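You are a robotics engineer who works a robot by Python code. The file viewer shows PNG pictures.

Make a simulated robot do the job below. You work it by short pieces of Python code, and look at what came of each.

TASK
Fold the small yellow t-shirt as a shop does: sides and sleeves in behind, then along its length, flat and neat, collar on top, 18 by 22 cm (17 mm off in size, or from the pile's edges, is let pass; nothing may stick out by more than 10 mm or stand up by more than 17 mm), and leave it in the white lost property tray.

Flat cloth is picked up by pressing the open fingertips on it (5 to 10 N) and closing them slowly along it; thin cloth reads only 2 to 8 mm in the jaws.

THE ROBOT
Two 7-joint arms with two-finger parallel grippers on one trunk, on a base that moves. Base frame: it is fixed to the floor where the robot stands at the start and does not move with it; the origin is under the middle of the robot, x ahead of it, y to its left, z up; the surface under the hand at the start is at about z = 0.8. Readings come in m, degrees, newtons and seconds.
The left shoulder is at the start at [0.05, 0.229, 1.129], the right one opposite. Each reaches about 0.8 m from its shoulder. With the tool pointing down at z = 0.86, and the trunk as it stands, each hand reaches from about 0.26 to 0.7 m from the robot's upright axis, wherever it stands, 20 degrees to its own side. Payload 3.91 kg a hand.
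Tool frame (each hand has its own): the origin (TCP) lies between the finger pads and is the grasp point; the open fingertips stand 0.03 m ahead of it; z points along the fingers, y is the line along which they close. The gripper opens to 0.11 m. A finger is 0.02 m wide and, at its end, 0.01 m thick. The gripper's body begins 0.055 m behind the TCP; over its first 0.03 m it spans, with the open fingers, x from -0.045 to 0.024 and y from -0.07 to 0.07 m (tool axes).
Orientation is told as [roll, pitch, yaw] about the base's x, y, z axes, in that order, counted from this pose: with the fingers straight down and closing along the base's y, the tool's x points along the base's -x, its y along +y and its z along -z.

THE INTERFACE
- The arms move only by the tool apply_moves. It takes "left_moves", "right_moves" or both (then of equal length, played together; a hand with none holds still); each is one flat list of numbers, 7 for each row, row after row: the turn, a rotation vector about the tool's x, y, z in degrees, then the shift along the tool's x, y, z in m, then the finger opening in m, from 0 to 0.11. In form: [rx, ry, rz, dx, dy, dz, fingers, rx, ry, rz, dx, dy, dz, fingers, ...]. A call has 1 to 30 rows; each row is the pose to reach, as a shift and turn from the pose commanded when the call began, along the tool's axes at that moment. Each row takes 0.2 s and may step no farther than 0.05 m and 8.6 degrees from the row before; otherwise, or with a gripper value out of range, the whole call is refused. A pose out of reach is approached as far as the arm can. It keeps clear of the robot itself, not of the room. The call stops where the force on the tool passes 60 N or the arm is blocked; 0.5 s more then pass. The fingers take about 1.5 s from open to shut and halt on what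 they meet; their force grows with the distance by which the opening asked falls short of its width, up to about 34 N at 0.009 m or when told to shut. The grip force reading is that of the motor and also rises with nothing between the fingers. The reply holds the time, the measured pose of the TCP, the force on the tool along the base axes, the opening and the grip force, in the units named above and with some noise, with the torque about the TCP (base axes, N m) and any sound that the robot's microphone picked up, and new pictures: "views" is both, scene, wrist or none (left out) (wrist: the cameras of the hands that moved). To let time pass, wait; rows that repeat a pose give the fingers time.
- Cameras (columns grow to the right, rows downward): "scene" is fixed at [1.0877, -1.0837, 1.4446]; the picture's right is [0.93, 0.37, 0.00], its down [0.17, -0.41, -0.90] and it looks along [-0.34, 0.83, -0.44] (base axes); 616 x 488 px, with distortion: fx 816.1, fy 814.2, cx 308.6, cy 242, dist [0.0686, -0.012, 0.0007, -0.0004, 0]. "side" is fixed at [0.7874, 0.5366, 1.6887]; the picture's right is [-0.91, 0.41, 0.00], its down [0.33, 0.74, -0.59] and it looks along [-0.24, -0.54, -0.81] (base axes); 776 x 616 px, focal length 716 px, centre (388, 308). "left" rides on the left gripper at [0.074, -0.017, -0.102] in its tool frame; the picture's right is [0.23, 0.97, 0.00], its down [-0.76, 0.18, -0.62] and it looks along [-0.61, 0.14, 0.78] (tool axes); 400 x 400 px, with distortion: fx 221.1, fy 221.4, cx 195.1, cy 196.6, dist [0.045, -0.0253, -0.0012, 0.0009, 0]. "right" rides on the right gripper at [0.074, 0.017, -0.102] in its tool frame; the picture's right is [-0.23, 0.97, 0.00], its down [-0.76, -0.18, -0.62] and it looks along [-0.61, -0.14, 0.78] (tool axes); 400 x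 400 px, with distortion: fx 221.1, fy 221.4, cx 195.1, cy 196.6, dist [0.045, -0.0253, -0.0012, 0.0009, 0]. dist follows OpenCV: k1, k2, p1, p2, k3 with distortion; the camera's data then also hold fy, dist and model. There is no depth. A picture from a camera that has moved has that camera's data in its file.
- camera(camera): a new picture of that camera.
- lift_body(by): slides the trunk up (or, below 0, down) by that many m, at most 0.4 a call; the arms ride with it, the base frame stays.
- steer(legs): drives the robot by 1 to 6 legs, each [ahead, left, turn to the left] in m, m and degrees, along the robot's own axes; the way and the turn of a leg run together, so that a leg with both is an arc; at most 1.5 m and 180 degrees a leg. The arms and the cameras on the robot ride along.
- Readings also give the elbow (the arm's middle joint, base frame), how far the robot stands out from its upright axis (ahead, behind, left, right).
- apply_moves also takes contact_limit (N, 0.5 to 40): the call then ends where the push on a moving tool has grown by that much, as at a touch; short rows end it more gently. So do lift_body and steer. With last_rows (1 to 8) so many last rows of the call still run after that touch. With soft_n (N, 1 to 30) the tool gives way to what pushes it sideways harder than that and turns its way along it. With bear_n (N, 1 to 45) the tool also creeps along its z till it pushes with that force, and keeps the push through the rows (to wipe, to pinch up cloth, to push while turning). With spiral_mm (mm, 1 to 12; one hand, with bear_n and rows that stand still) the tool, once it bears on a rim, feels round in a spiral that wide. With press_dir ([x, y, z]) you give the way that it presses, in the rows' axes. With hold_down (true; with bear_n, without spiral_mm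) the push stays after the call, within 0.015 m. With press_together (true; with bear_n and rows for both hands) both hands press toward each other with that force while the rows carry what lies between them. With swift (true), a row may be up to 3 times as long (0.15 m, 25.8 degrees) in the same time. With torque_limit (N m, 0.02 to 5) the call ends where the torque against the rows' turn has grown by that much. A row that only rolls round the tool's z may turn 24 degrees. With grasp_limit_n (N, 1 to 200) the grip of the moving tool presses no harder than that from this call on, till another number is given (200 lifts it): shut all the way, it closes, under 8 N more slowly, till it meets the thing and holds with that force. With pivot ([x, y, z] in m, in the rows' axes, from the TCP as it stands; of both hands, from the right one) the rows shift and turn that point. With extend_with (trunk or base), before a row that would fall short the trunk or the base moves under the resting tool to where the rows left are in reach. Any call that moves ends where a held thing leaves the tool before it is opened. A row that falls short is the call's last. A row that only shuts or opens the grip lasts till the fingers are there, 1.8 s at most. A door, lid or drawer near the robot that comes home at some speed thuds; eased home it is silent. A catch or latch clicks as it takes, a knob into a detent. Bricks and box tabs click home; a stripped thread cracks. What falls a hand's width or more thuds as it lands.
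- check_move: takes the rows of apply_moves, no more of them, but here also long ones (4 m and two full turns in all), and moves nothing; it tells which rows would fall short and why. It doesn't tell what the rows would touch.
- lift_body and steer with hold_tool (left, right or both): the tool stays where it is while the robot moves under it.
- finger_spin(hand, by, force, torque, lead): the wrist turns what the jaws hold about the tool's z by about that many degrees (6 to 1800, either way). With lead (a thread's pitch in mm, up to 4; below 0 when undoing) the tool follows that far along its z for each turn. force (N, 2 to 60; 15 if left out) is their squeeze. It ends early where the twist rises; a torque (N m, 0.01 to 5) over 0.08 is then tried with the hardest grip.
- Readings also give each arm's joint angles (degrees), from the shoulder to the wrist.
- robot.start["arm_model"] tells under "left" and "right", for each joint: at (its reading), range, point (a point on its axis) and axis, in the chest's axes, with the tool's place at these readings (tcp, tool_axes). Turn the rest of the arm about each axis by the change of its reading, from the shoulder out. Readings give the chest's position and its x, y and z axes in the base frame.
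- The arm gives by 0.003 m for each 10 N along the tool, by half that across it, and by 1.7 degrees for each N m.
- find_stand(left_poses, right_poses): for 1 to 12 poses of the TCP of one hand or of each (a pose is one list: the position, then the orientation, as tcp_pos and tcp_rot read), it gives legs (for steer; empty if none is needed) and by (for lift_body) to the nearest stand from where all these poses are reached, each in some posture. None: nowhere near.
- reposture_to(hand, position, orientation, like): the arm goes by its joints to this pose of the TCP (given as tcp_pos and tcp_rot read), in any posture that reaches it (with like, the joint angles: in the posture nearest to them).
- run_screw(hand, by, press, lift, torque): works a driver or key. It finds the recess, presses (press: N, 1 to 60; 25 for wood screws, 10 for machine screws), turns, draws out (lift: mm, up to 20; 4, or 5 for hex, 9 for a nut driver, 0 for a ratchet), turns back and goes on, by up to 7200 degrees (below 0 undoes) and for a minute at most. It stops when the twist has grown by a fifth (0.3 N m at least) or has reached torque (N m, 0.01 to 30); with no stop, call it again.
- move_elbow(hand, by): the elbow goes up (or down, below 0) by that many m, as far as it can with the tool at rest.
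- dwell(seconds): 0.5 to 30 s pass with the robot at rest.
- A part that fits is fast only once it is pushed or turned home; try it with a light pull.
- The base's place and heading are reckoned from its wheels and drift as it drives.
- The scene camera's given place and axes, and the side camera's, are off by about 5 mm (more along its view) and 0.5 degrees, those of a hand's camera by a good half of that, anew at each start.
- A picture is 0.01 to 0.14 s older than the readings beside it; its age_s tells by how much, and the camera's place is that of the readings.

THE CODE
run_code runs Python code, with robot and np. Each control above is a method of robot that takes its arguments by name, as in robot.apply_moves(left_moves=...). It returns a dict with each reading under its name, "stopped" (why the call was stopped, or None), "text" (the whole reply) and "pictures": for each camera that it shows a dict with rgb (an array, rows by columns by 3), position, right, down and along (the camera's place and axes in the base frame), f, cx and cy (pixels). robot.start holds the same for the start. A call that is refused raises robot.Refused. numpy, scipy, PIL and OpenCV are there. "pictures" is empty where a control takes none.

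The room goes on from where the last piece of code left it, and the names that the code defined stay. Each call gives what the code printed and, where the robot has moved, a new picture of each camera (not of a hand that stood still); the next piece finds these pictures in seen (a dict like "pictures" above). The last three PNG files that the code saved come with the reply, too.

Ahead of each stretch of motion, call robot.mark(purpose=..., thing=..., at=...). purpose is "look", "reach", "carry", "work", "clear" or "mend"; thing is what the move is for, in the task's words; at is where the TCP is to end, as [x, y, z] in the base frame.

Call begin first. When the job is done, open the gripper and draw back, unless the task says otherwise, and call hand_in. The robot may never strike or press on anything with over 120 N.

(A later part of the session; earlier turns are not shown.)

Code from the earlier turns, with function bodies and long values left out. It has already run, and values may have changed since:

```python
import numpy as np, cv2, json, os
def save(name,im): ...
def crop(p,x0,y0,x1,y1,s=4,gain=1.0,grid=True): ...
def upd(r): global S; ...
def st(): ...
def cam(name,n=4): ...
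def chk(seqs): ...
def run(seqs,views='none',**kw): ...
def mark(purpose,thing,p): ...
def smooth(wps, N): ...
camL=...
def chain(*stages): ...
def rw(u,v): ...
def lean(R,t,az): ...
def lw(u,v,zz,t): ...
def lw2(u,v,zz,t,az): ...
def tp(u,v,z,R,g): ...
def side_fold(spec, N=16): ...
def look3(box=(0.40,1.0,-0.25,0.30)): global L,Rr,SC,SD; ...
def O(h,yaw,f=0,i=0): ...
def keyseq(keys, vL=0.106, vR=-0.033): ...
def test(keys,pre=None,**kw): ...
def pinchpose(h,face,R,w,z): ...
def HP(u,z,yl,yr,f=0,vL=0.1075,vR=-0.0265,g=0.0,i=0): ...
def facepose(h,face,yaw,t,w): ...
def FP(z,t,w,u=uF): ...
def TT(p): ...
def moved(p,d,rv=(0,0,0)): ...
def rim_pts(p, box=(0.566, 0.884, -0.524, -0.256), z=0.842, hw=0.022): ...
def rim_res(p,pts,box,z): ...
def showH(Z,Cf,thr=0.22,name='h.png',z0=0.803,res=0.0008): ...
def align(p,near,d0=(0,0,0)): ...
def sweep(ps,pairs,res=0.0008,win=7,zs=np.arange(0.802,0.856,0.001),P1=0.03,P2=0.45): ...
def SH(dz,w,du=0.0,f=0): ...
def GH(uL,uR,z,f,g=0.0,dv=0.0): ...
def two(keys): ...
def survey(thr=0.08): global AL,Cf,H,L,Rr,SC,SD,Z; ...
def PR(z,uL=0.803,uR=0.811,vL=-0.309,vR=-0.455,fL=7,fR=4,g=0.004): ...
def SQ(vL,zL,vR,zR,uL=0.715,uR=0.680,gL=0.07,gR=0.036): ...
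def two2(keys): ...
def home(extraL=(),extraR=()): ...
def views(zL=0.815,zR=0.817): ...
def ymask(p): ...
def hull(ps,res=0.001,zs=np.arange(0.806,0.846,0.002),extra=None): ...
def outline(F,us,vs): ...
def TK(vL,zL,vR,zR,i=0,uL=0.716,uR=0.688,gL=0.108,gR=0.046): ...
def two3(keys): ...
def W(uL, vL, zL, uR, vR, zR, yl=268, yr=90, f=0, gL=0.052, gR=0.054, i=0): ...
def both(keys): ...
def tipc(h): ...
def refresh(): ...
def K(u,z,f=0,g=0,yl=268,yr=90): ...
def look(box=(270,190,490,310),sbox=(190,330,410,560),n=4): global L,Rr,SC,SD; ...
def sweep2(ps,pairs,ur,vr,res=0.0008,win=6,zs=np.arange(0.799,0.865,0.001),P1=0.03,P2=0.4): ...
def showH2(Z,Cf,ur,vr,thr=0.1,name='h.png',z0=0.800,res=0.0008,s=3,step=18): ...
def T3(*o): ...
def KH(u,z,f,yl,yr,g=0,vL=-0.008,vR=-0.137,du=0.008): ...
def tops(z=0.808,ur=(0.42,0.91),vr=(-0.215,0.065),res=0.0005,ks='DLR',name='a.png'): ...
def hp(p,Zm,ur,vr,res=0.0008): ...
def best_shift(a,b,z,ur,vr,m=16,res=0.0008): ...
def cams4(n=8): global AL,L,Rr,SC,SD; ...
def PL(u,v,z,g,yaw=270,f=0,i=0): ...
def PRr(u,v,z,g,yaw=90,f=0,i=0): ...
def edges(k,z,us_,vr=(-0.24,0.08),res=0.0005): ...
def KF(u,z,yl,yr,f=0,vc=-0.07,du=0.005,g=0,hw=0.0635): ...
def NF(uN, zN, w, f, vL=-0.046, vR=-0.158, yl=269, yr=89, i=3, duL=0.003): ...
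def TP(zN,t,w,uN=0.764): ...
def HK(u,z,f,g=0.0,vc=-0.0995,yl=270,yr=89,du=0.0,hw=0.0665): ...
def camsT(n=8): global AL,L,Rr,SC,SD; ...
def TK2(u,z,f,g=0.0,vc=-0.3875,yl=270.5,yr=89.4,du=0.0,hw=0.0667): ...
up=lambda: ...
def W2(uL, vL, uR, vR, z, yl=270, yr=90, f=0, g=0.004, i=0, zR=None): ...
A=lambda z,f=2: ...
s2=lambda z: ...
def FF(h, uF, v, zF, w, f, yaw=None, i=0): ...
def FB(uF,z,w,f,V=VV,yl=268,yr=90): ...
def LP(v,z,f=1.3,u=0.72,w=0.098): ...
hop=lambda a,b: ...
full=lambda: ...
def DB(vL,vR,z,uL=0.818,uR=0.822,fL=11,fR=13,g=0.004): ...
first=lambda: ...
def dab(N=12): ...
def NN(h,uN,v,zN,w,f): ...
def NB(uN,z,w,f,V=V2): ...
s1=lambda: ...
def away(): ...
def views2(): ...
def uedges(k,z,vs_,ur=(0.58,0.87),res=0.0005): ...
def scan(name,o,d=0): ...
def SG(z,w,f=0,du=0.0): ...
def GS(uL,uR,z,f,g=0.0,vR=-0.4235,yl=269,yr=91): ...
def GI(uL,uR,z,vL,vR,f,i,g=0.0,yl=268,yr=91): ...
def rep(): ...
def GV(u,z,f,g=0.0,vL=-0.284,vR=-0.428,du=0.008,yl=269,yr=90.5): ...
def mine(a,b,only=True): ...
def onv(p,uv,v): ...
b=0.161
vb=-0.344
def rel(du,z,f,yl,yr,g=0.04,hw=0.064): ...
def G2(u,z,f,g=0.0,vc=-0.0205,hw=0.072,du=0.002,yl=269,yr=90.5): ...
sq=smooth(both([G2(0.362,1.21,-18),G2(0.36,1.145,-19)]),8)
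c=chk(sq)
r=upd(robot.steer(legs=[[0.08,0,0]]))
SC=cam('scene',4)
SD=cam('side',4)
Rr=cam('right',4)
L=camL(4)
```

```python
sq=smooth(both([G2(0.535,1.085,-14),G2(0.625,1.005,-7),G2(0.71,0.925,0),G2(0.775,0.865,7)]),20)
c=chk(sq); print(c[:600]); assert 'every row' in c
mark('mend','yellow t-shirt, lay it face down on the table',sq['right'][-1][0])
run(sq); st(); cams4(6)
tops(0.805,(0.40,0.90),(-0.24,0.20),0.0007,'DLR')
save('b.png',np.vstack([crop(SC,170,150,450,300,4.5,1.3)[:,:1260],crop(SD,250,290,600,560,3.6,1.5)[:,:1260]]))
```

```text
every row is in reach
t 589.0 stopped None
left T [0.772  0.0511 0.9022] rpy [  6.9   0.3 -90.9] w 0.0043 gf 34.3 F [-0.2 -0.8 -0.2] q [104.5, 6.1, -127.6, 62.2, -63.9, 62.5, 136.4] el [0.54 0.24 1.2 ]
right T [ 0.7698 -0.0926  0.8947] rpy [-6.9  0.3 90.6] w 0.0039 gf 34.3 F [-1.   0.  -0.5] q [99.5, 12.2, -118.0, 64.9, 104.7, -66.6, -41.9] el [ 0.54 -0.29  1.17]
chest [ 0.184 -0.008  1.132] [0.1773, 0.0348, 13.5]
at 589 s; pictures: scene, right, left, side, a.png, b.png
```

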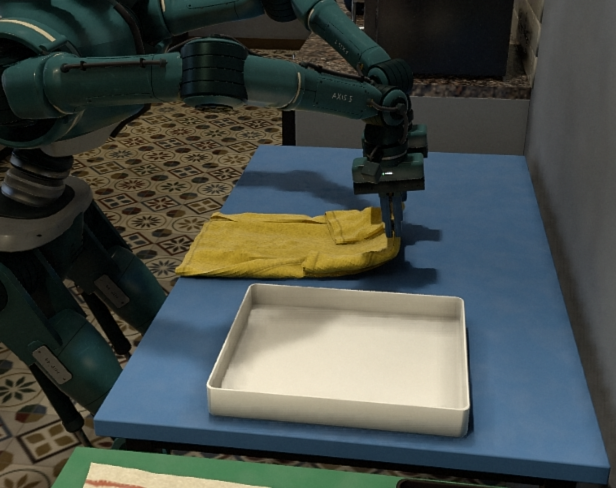

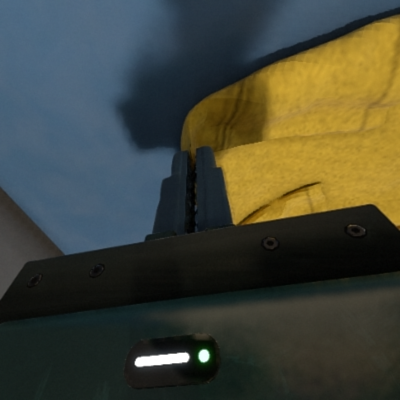

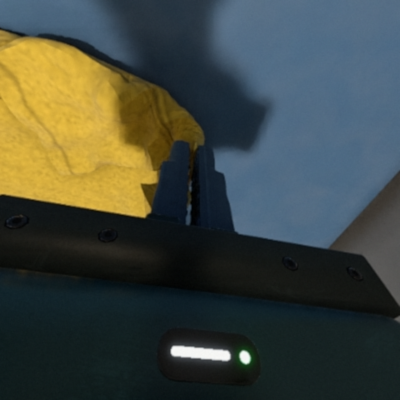

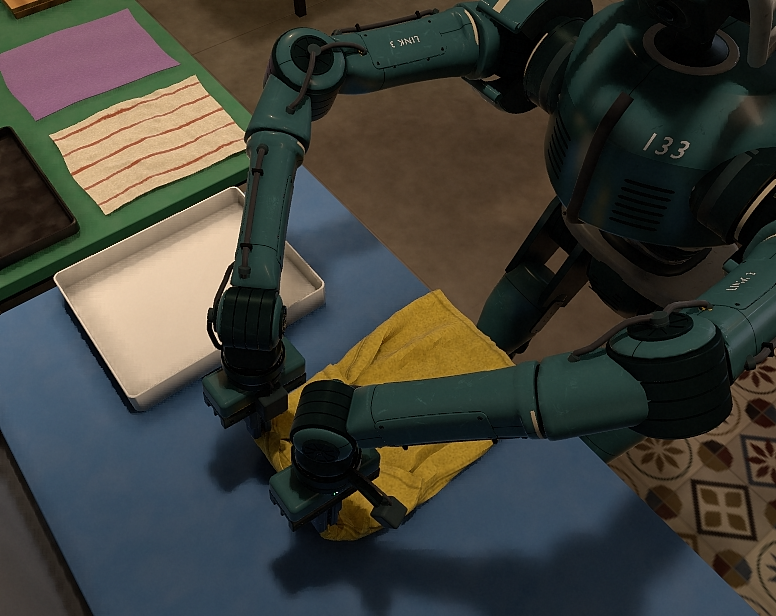

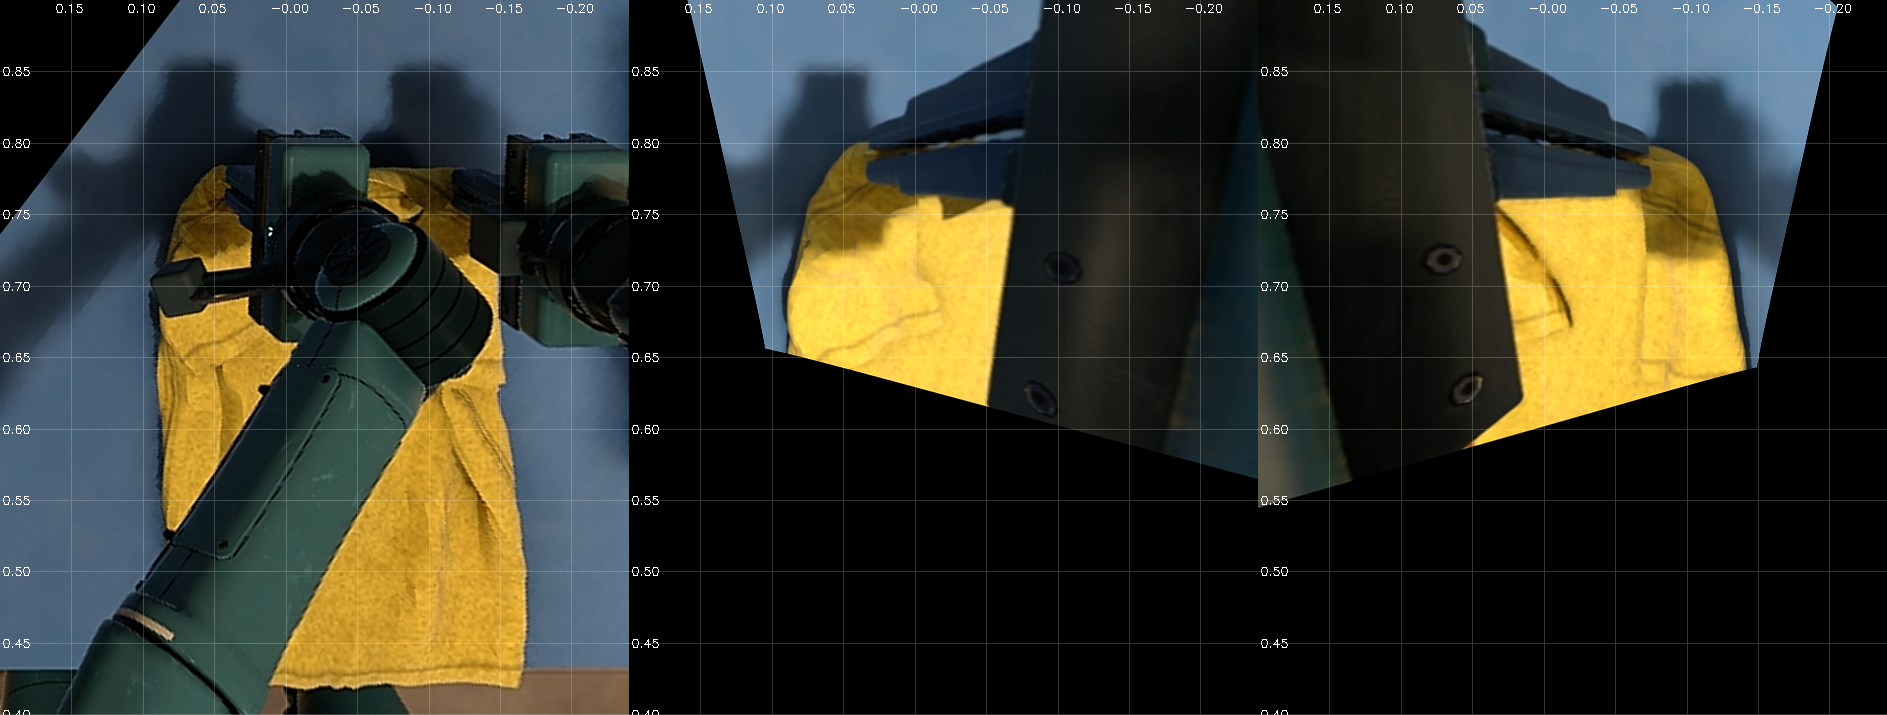

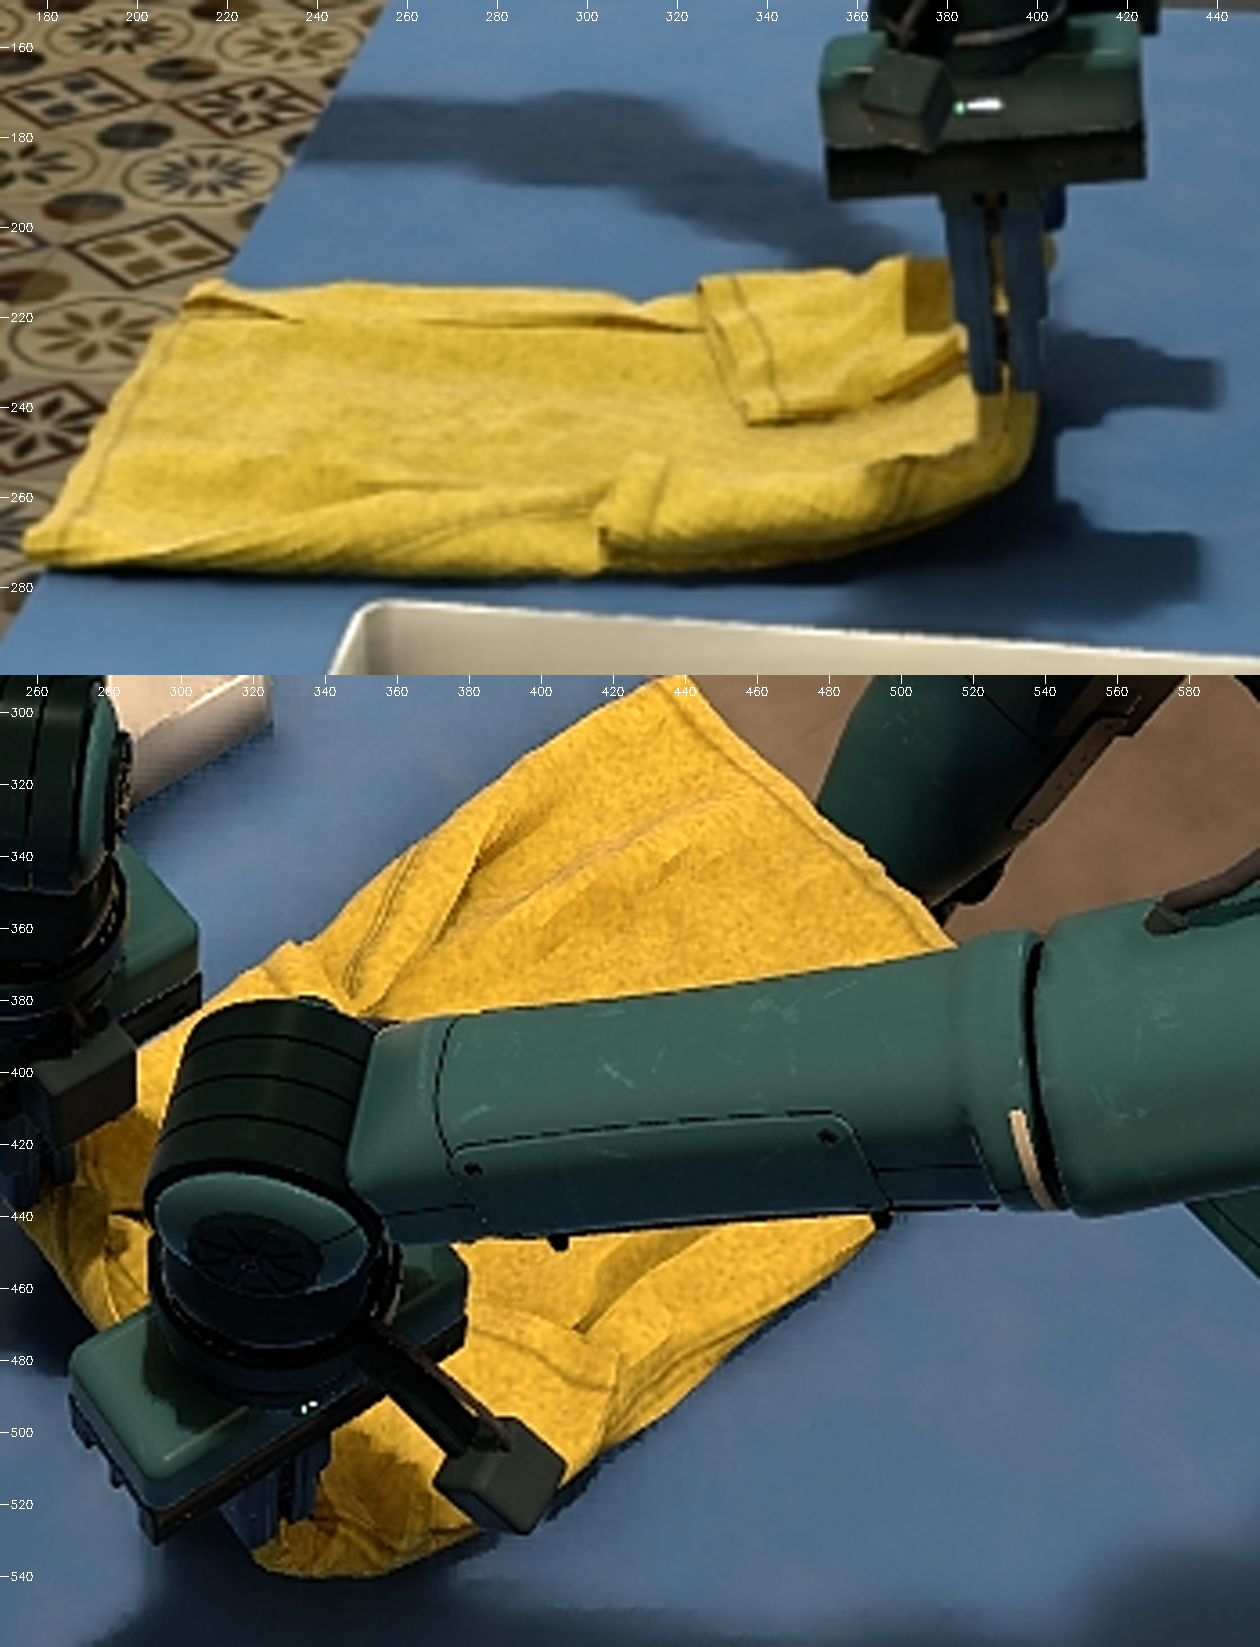

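```python
s1=lambda: smooth(both([G2(0.808,0.838,10),G2(0.828,0.822,12),G2(0.840,0.814,13)]),9)
def G3(uN,zN,w,f):
    a=np.radians(f); return G2(uN+w/2*np.cos(a),zN+w/2*np.sin(a),f,w)
s2=lambda: both([G3(0.841,0.813,0.014,14),G3(0.843,0.813,0.028,16),G3(0.846,0.813,0.038,18),G3(0.848,0.814,0.040,19)])
sq=chain(s1,s2)
c=chk(sq); print(c[:600]); assert 'every row' in c
mark('mend','yellow t-shirt, lay it face down on the table',sq['right'][-1][0])
run(sq); st(); cams4(6)
tops(0.805,(0.40,0.92),(-0.22,0.16),0.00065,'DLR')
save('b.png',np.vstack([crop(SC,180,170,470,300,4.4,1.3)[:,:1260],crop(SD,220,290,570,590,3.6,1.5)[:,:1260]]))
save('c.png',np.hstack([crop(L,40,20,300,240,3.4,1.0),crop(Rr,100,20,360,240,3.4,1.1)]))
```

```text
every row is in reach
t 592.0 stopped None
left T [0.8588 0.0512 0.8566] rpy [ 18.9   0.1 -90.8] w 0.0402 gf 0.1 F [-0.4 -0.8  0. ] q [90.2, -2.3, -124.4, 34.5, -72.2, 55.9, 126.5] el [0.54 0.19 1.12]
right T [ 0.8559 -0.093   0.8489] rpy [-18.9   0.   90.5] w 0.0402 gf 0.1 F [-0.8  0.1 -0.4] q [88.4, 2.5, -117.1, 38.8, 98.8, -56.6, -52.1] el [ 0.54 -0.23  1.11]
chest [ 0.184 -0.008  1.132] [0.1773, 0.0348, 13.5]
at 592 s; pictures: scene, right, left, side, a.png, b.png, c.png
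```

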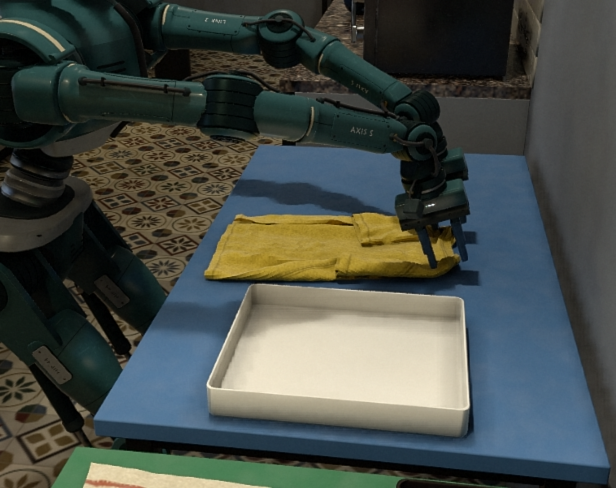

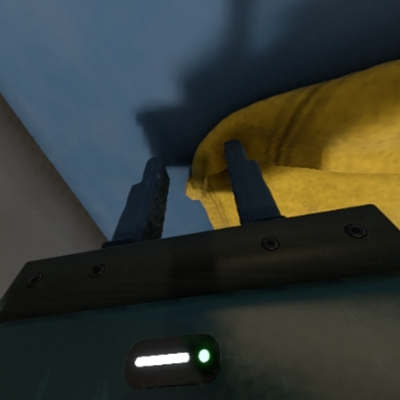

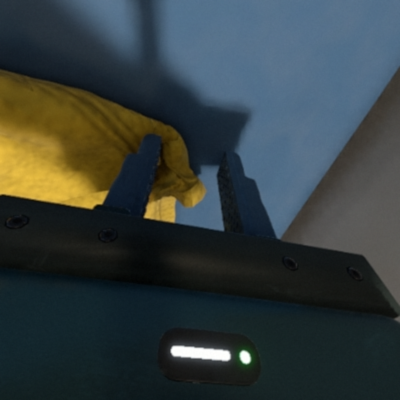

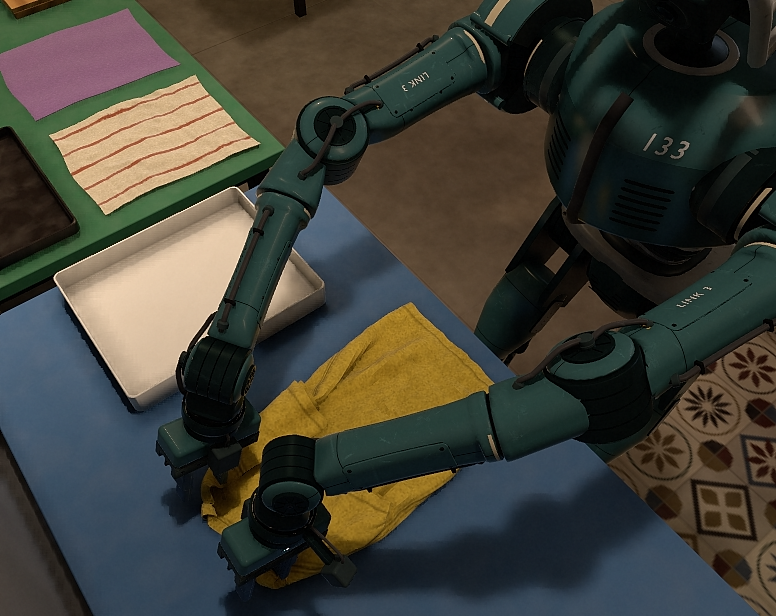

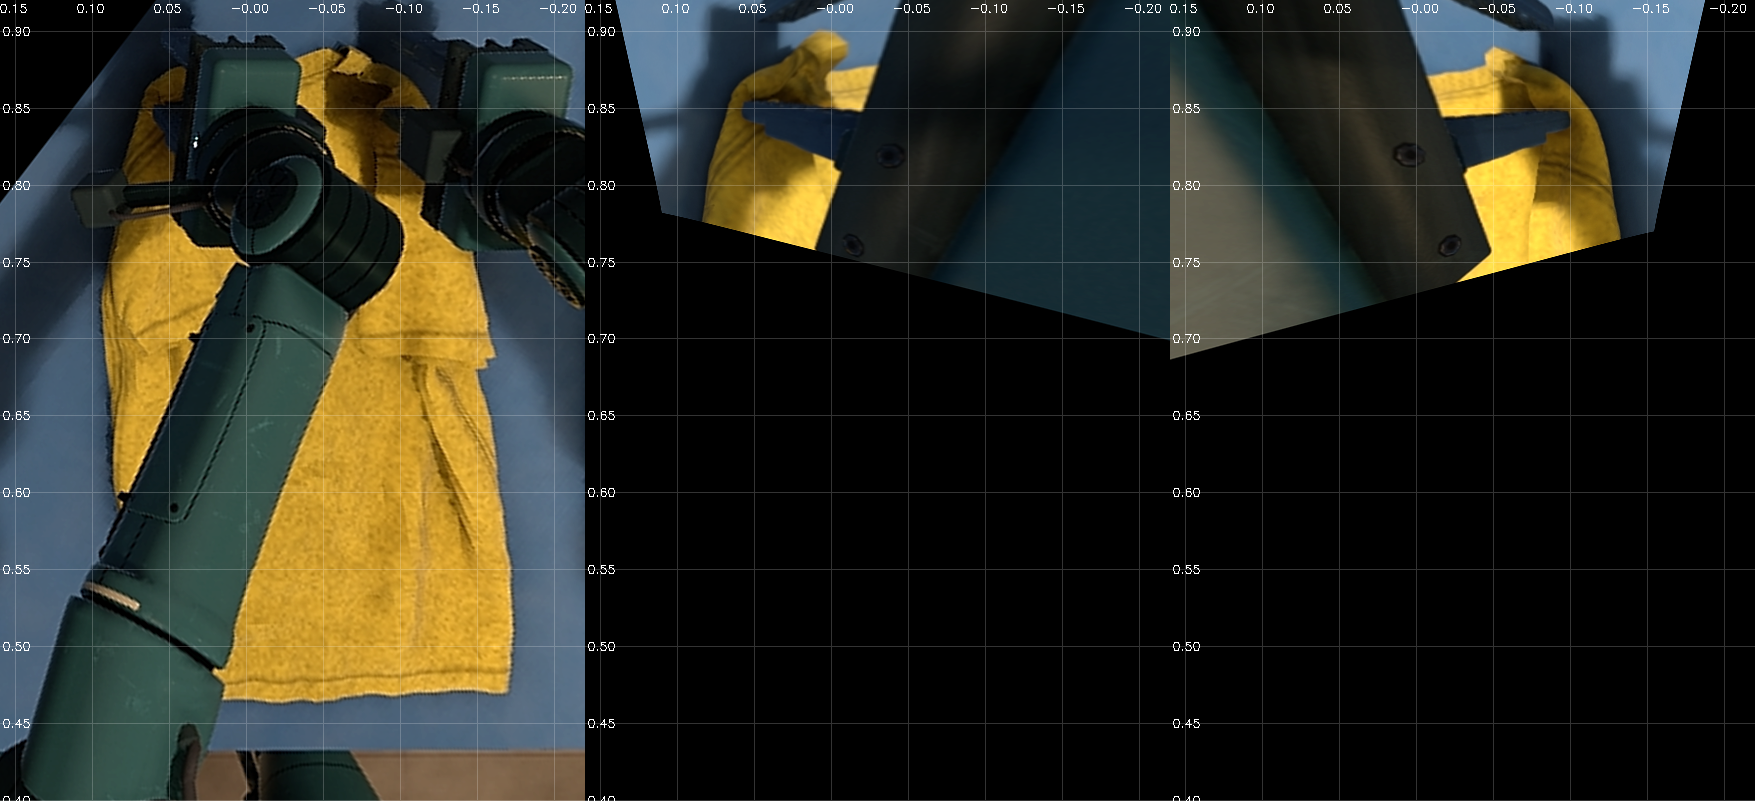

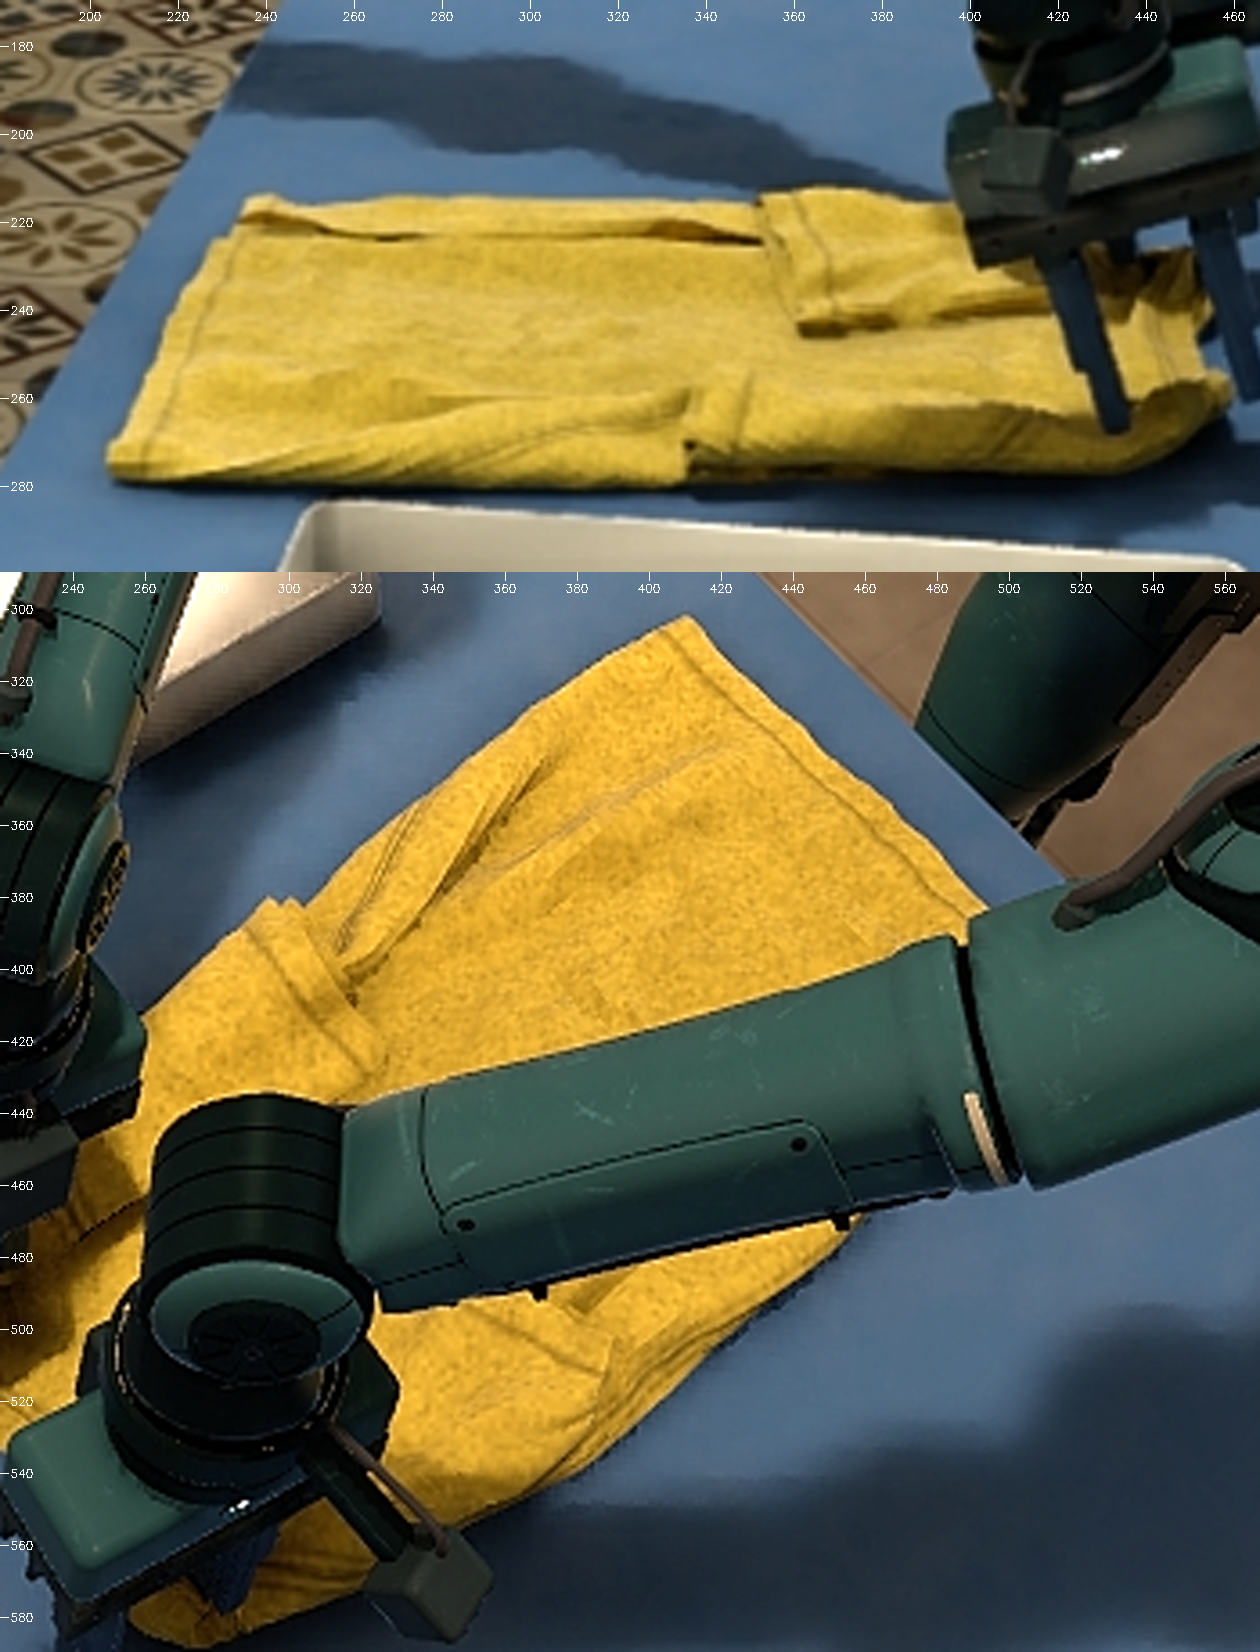

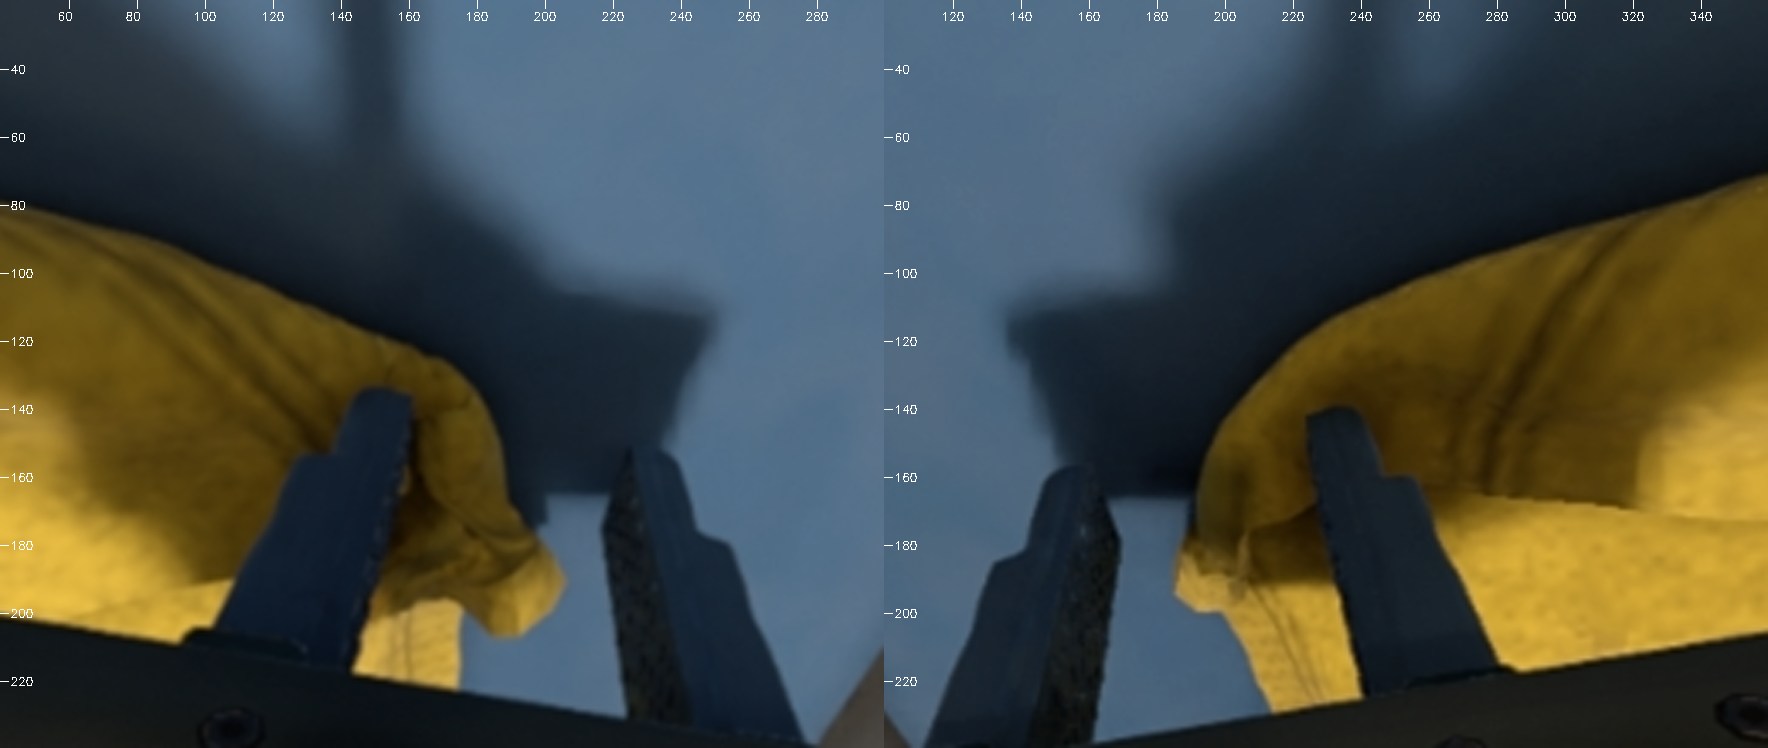

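```python
sq=smooth({'left':[PL(0.868,0.055,0.85,0.04,269,19),PL(0.80,0.065,0.905,0.04,268,10),PL(0.70,0.075,0.93,0.04,268,0)],
           'right':[PRr(0.866,-0.093,0.848,0.04,90.5,19),PRr(0.80,-0.11,0.905,0.04,91,10),PRr(0.70,-0.13,0.93,0.04,92,0)]},13)
c=chk(sq); print(c[:600]); assert 'every row' in c
mark('reach','sleeves of the yellow t-shirt',sq['right'][-1][0])
run(sq); st(); cams4(8)
tops(0.806,(0.44,0.92),(-0.20,0.14),0.00056,'DLR')
save('b.png',np.vstack([crop(SC,190,185,475,295,4.5,1.3)[:,:1260],crop(SD,210,290,560,600,3.6,1.5)[:,:1260]]))
save('c.png',np.hstack([crop(L,20,0,400,240,2.4,1.0),crop(Rr,0,0,380,240,2.4,1.1)]))
```

```text
every row is in reach
t 595.1 stopped None
left T [0.7001 0.0722 0.9658] rpy [  0.   -0.2 -92. ] w 0.0402 gf 0.0 F [-0.2 -0.7 -0.3] q [113.5, 17.2, -121.4, 81.5, -62.7, 71.4, 141.8] el [0.52 0.29 1.24]
right T [ 0.6998 -0.13    0.9604] rpy [ 0.   0.2 91.8] w 0.0402 gf 0.0 F [-0.7  0.2 -0.4] q [109.7, 24.4, -116.1, 84.3, 110.2, -75.2, -39.0] el [ 0.51 -0.35  1.22]
chest [ 0.185 -0.008  1.132] [0.1773, 0.0348, 13.5]
at 595 s; pictures: scene, right, left, side, a.png, b.png, c.png
```

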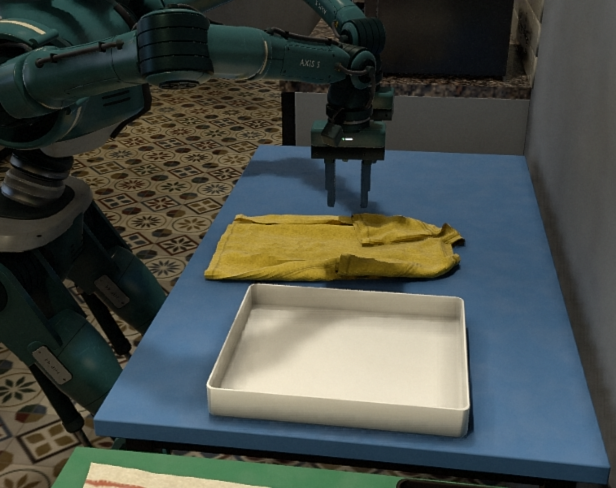

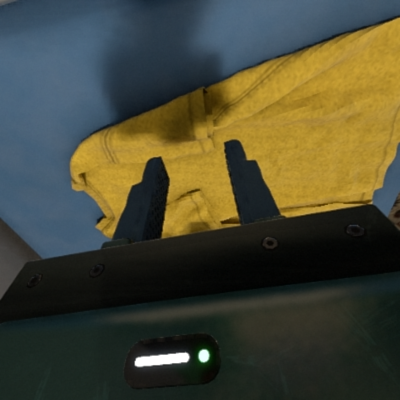

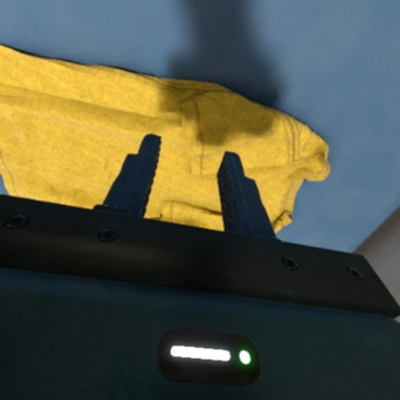

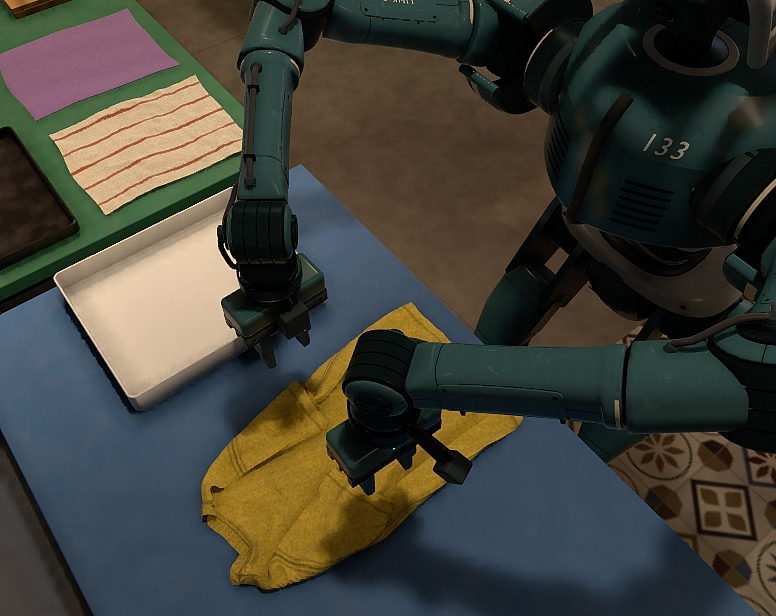

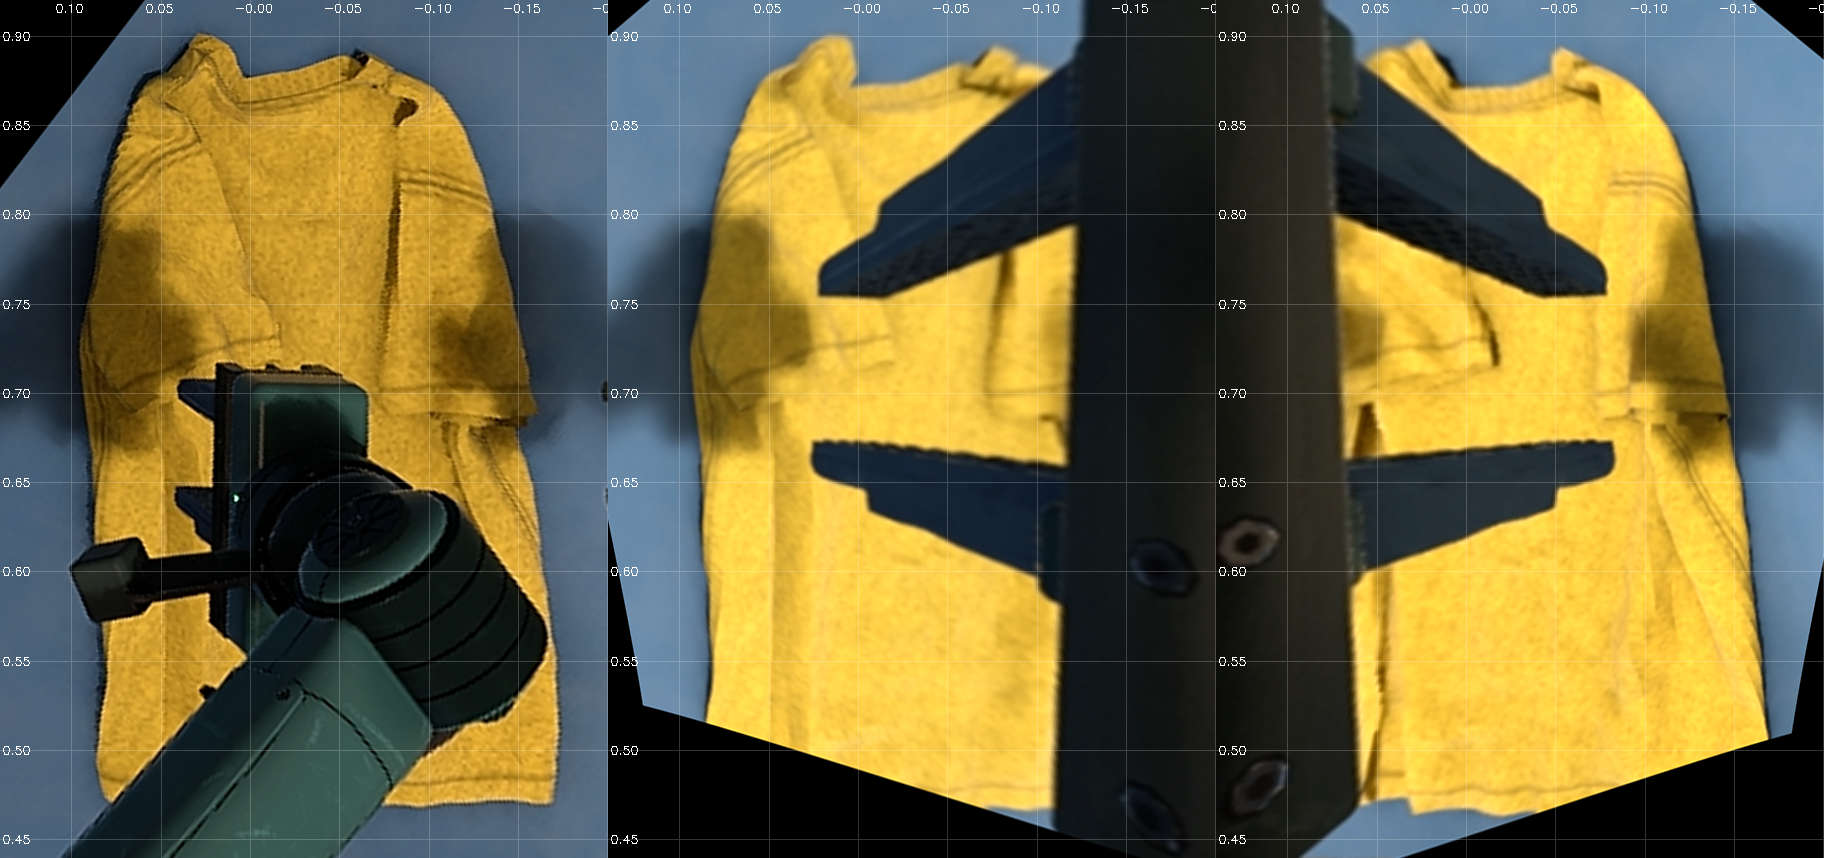

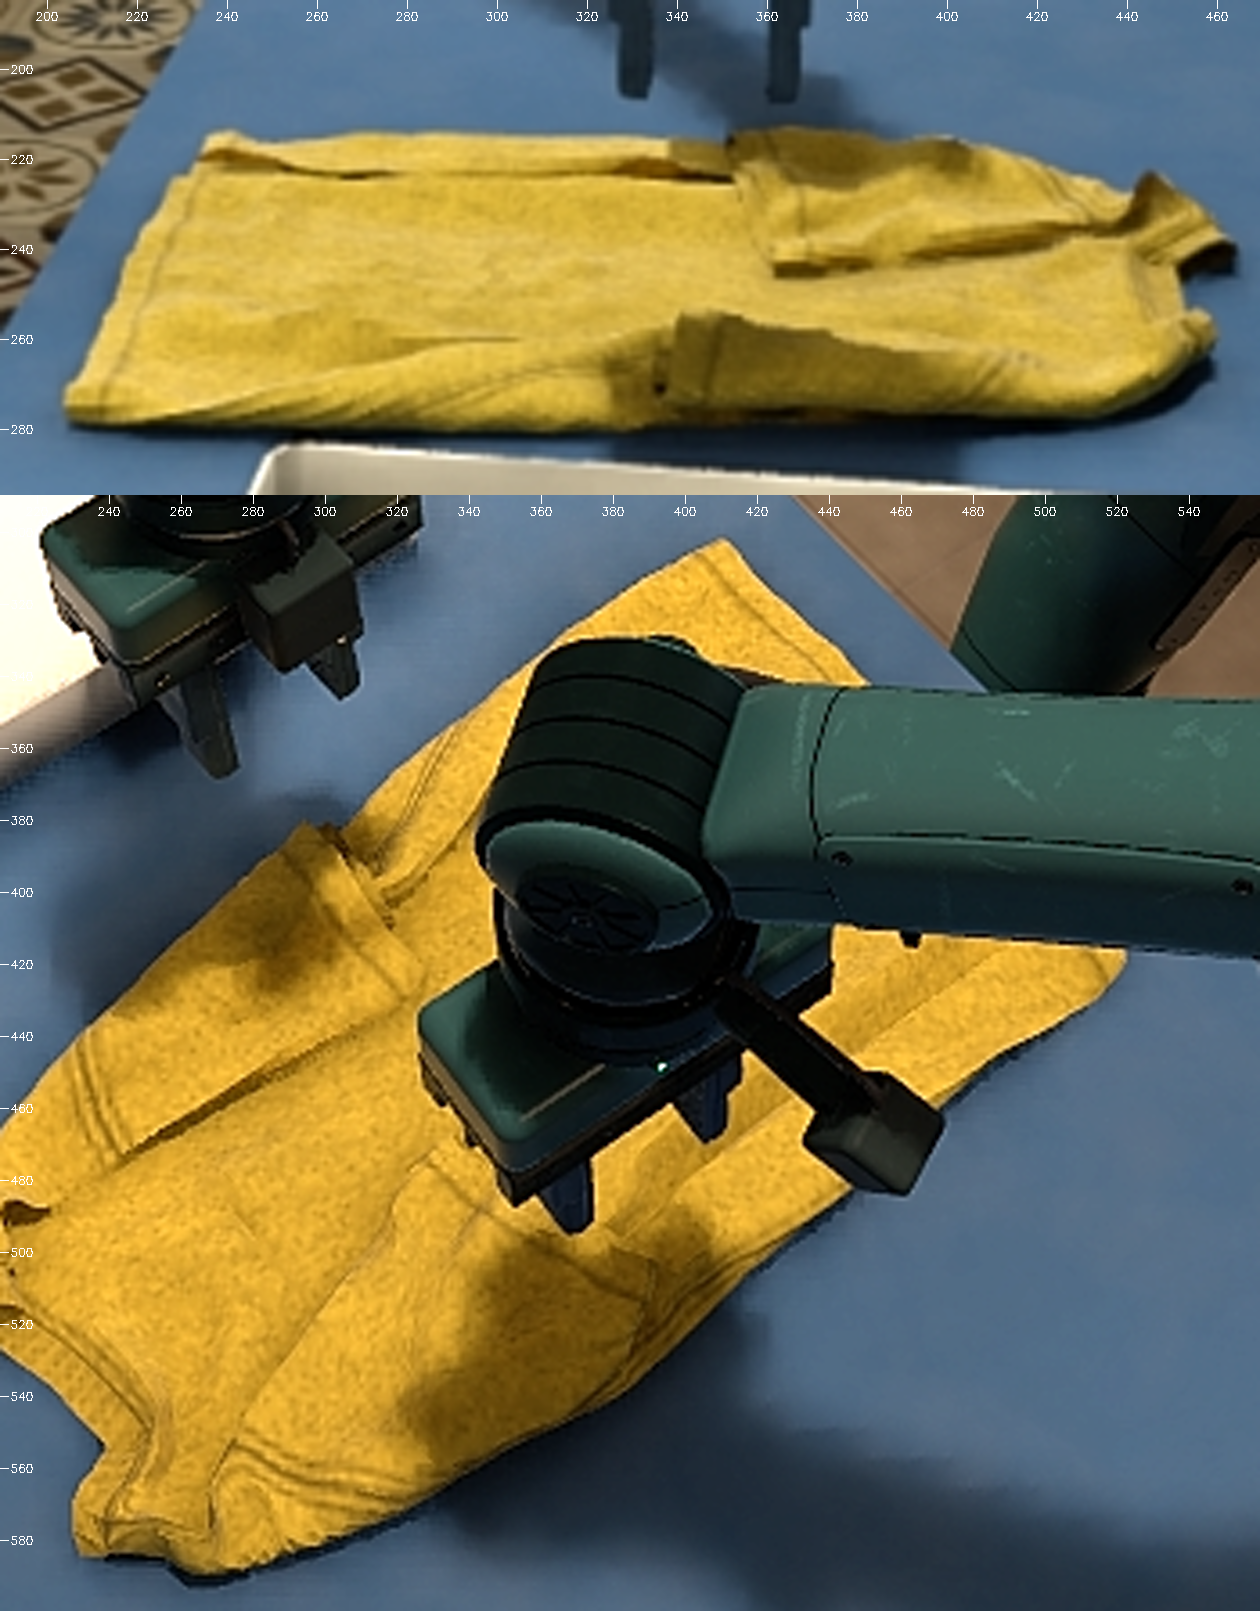

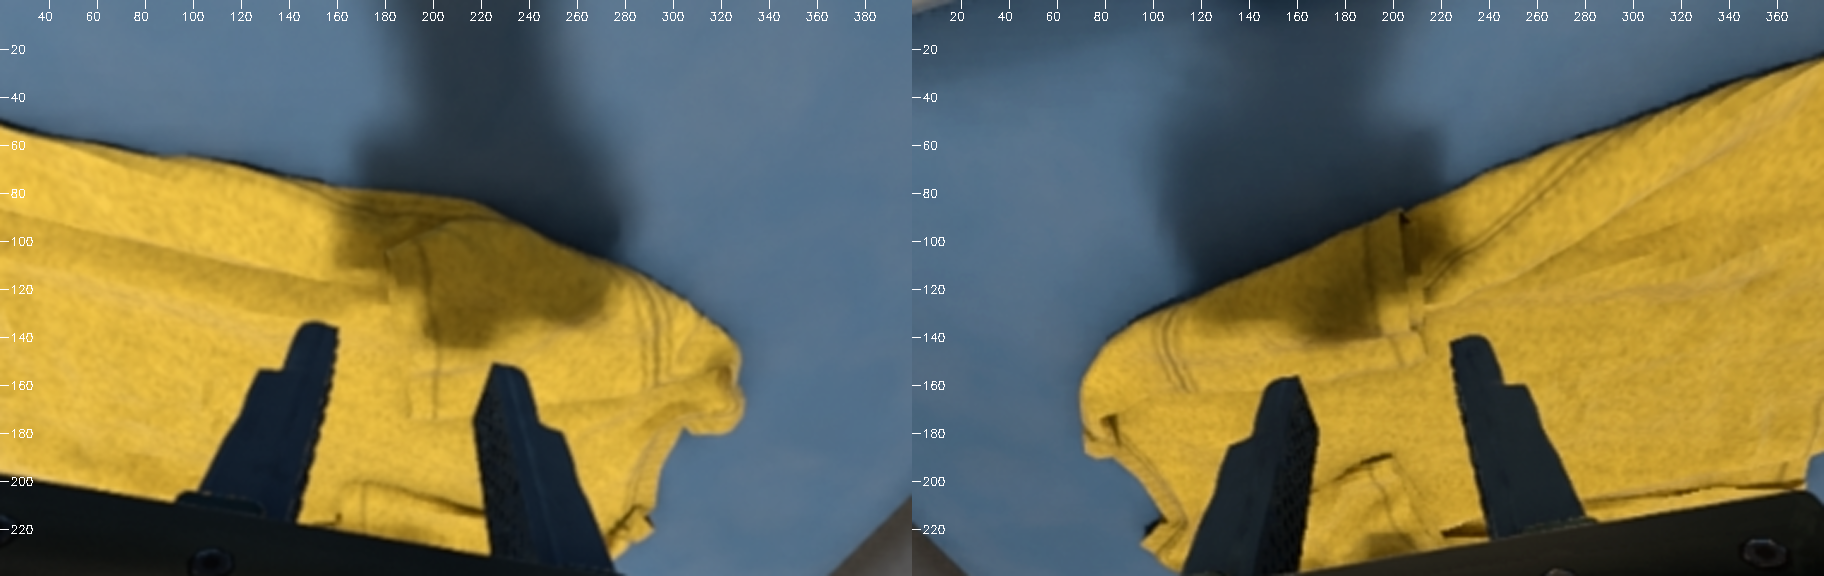

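```python
cams4(12)
save('a.png',np.hstack([crop(Rr,150,70,250,180,8,1.25),crop(L,150,80,250,190,8,1.05)]))
save('b.png',np.hstack([crop(SD,270,370,350,480,8,1.45),crop(SC,310,205,420,290,8,1.3)[:680].repeat(1,0) if False else np.vstack([crop(SC,310,205,420,290,8,1.3),np.zeros((200,880,3),np.uint8)])]))
save('c.png',crop(L,130,180,230,230,10,1.05))
```

```text
at 595 s; pictures: a.png, b.png, c.png
```

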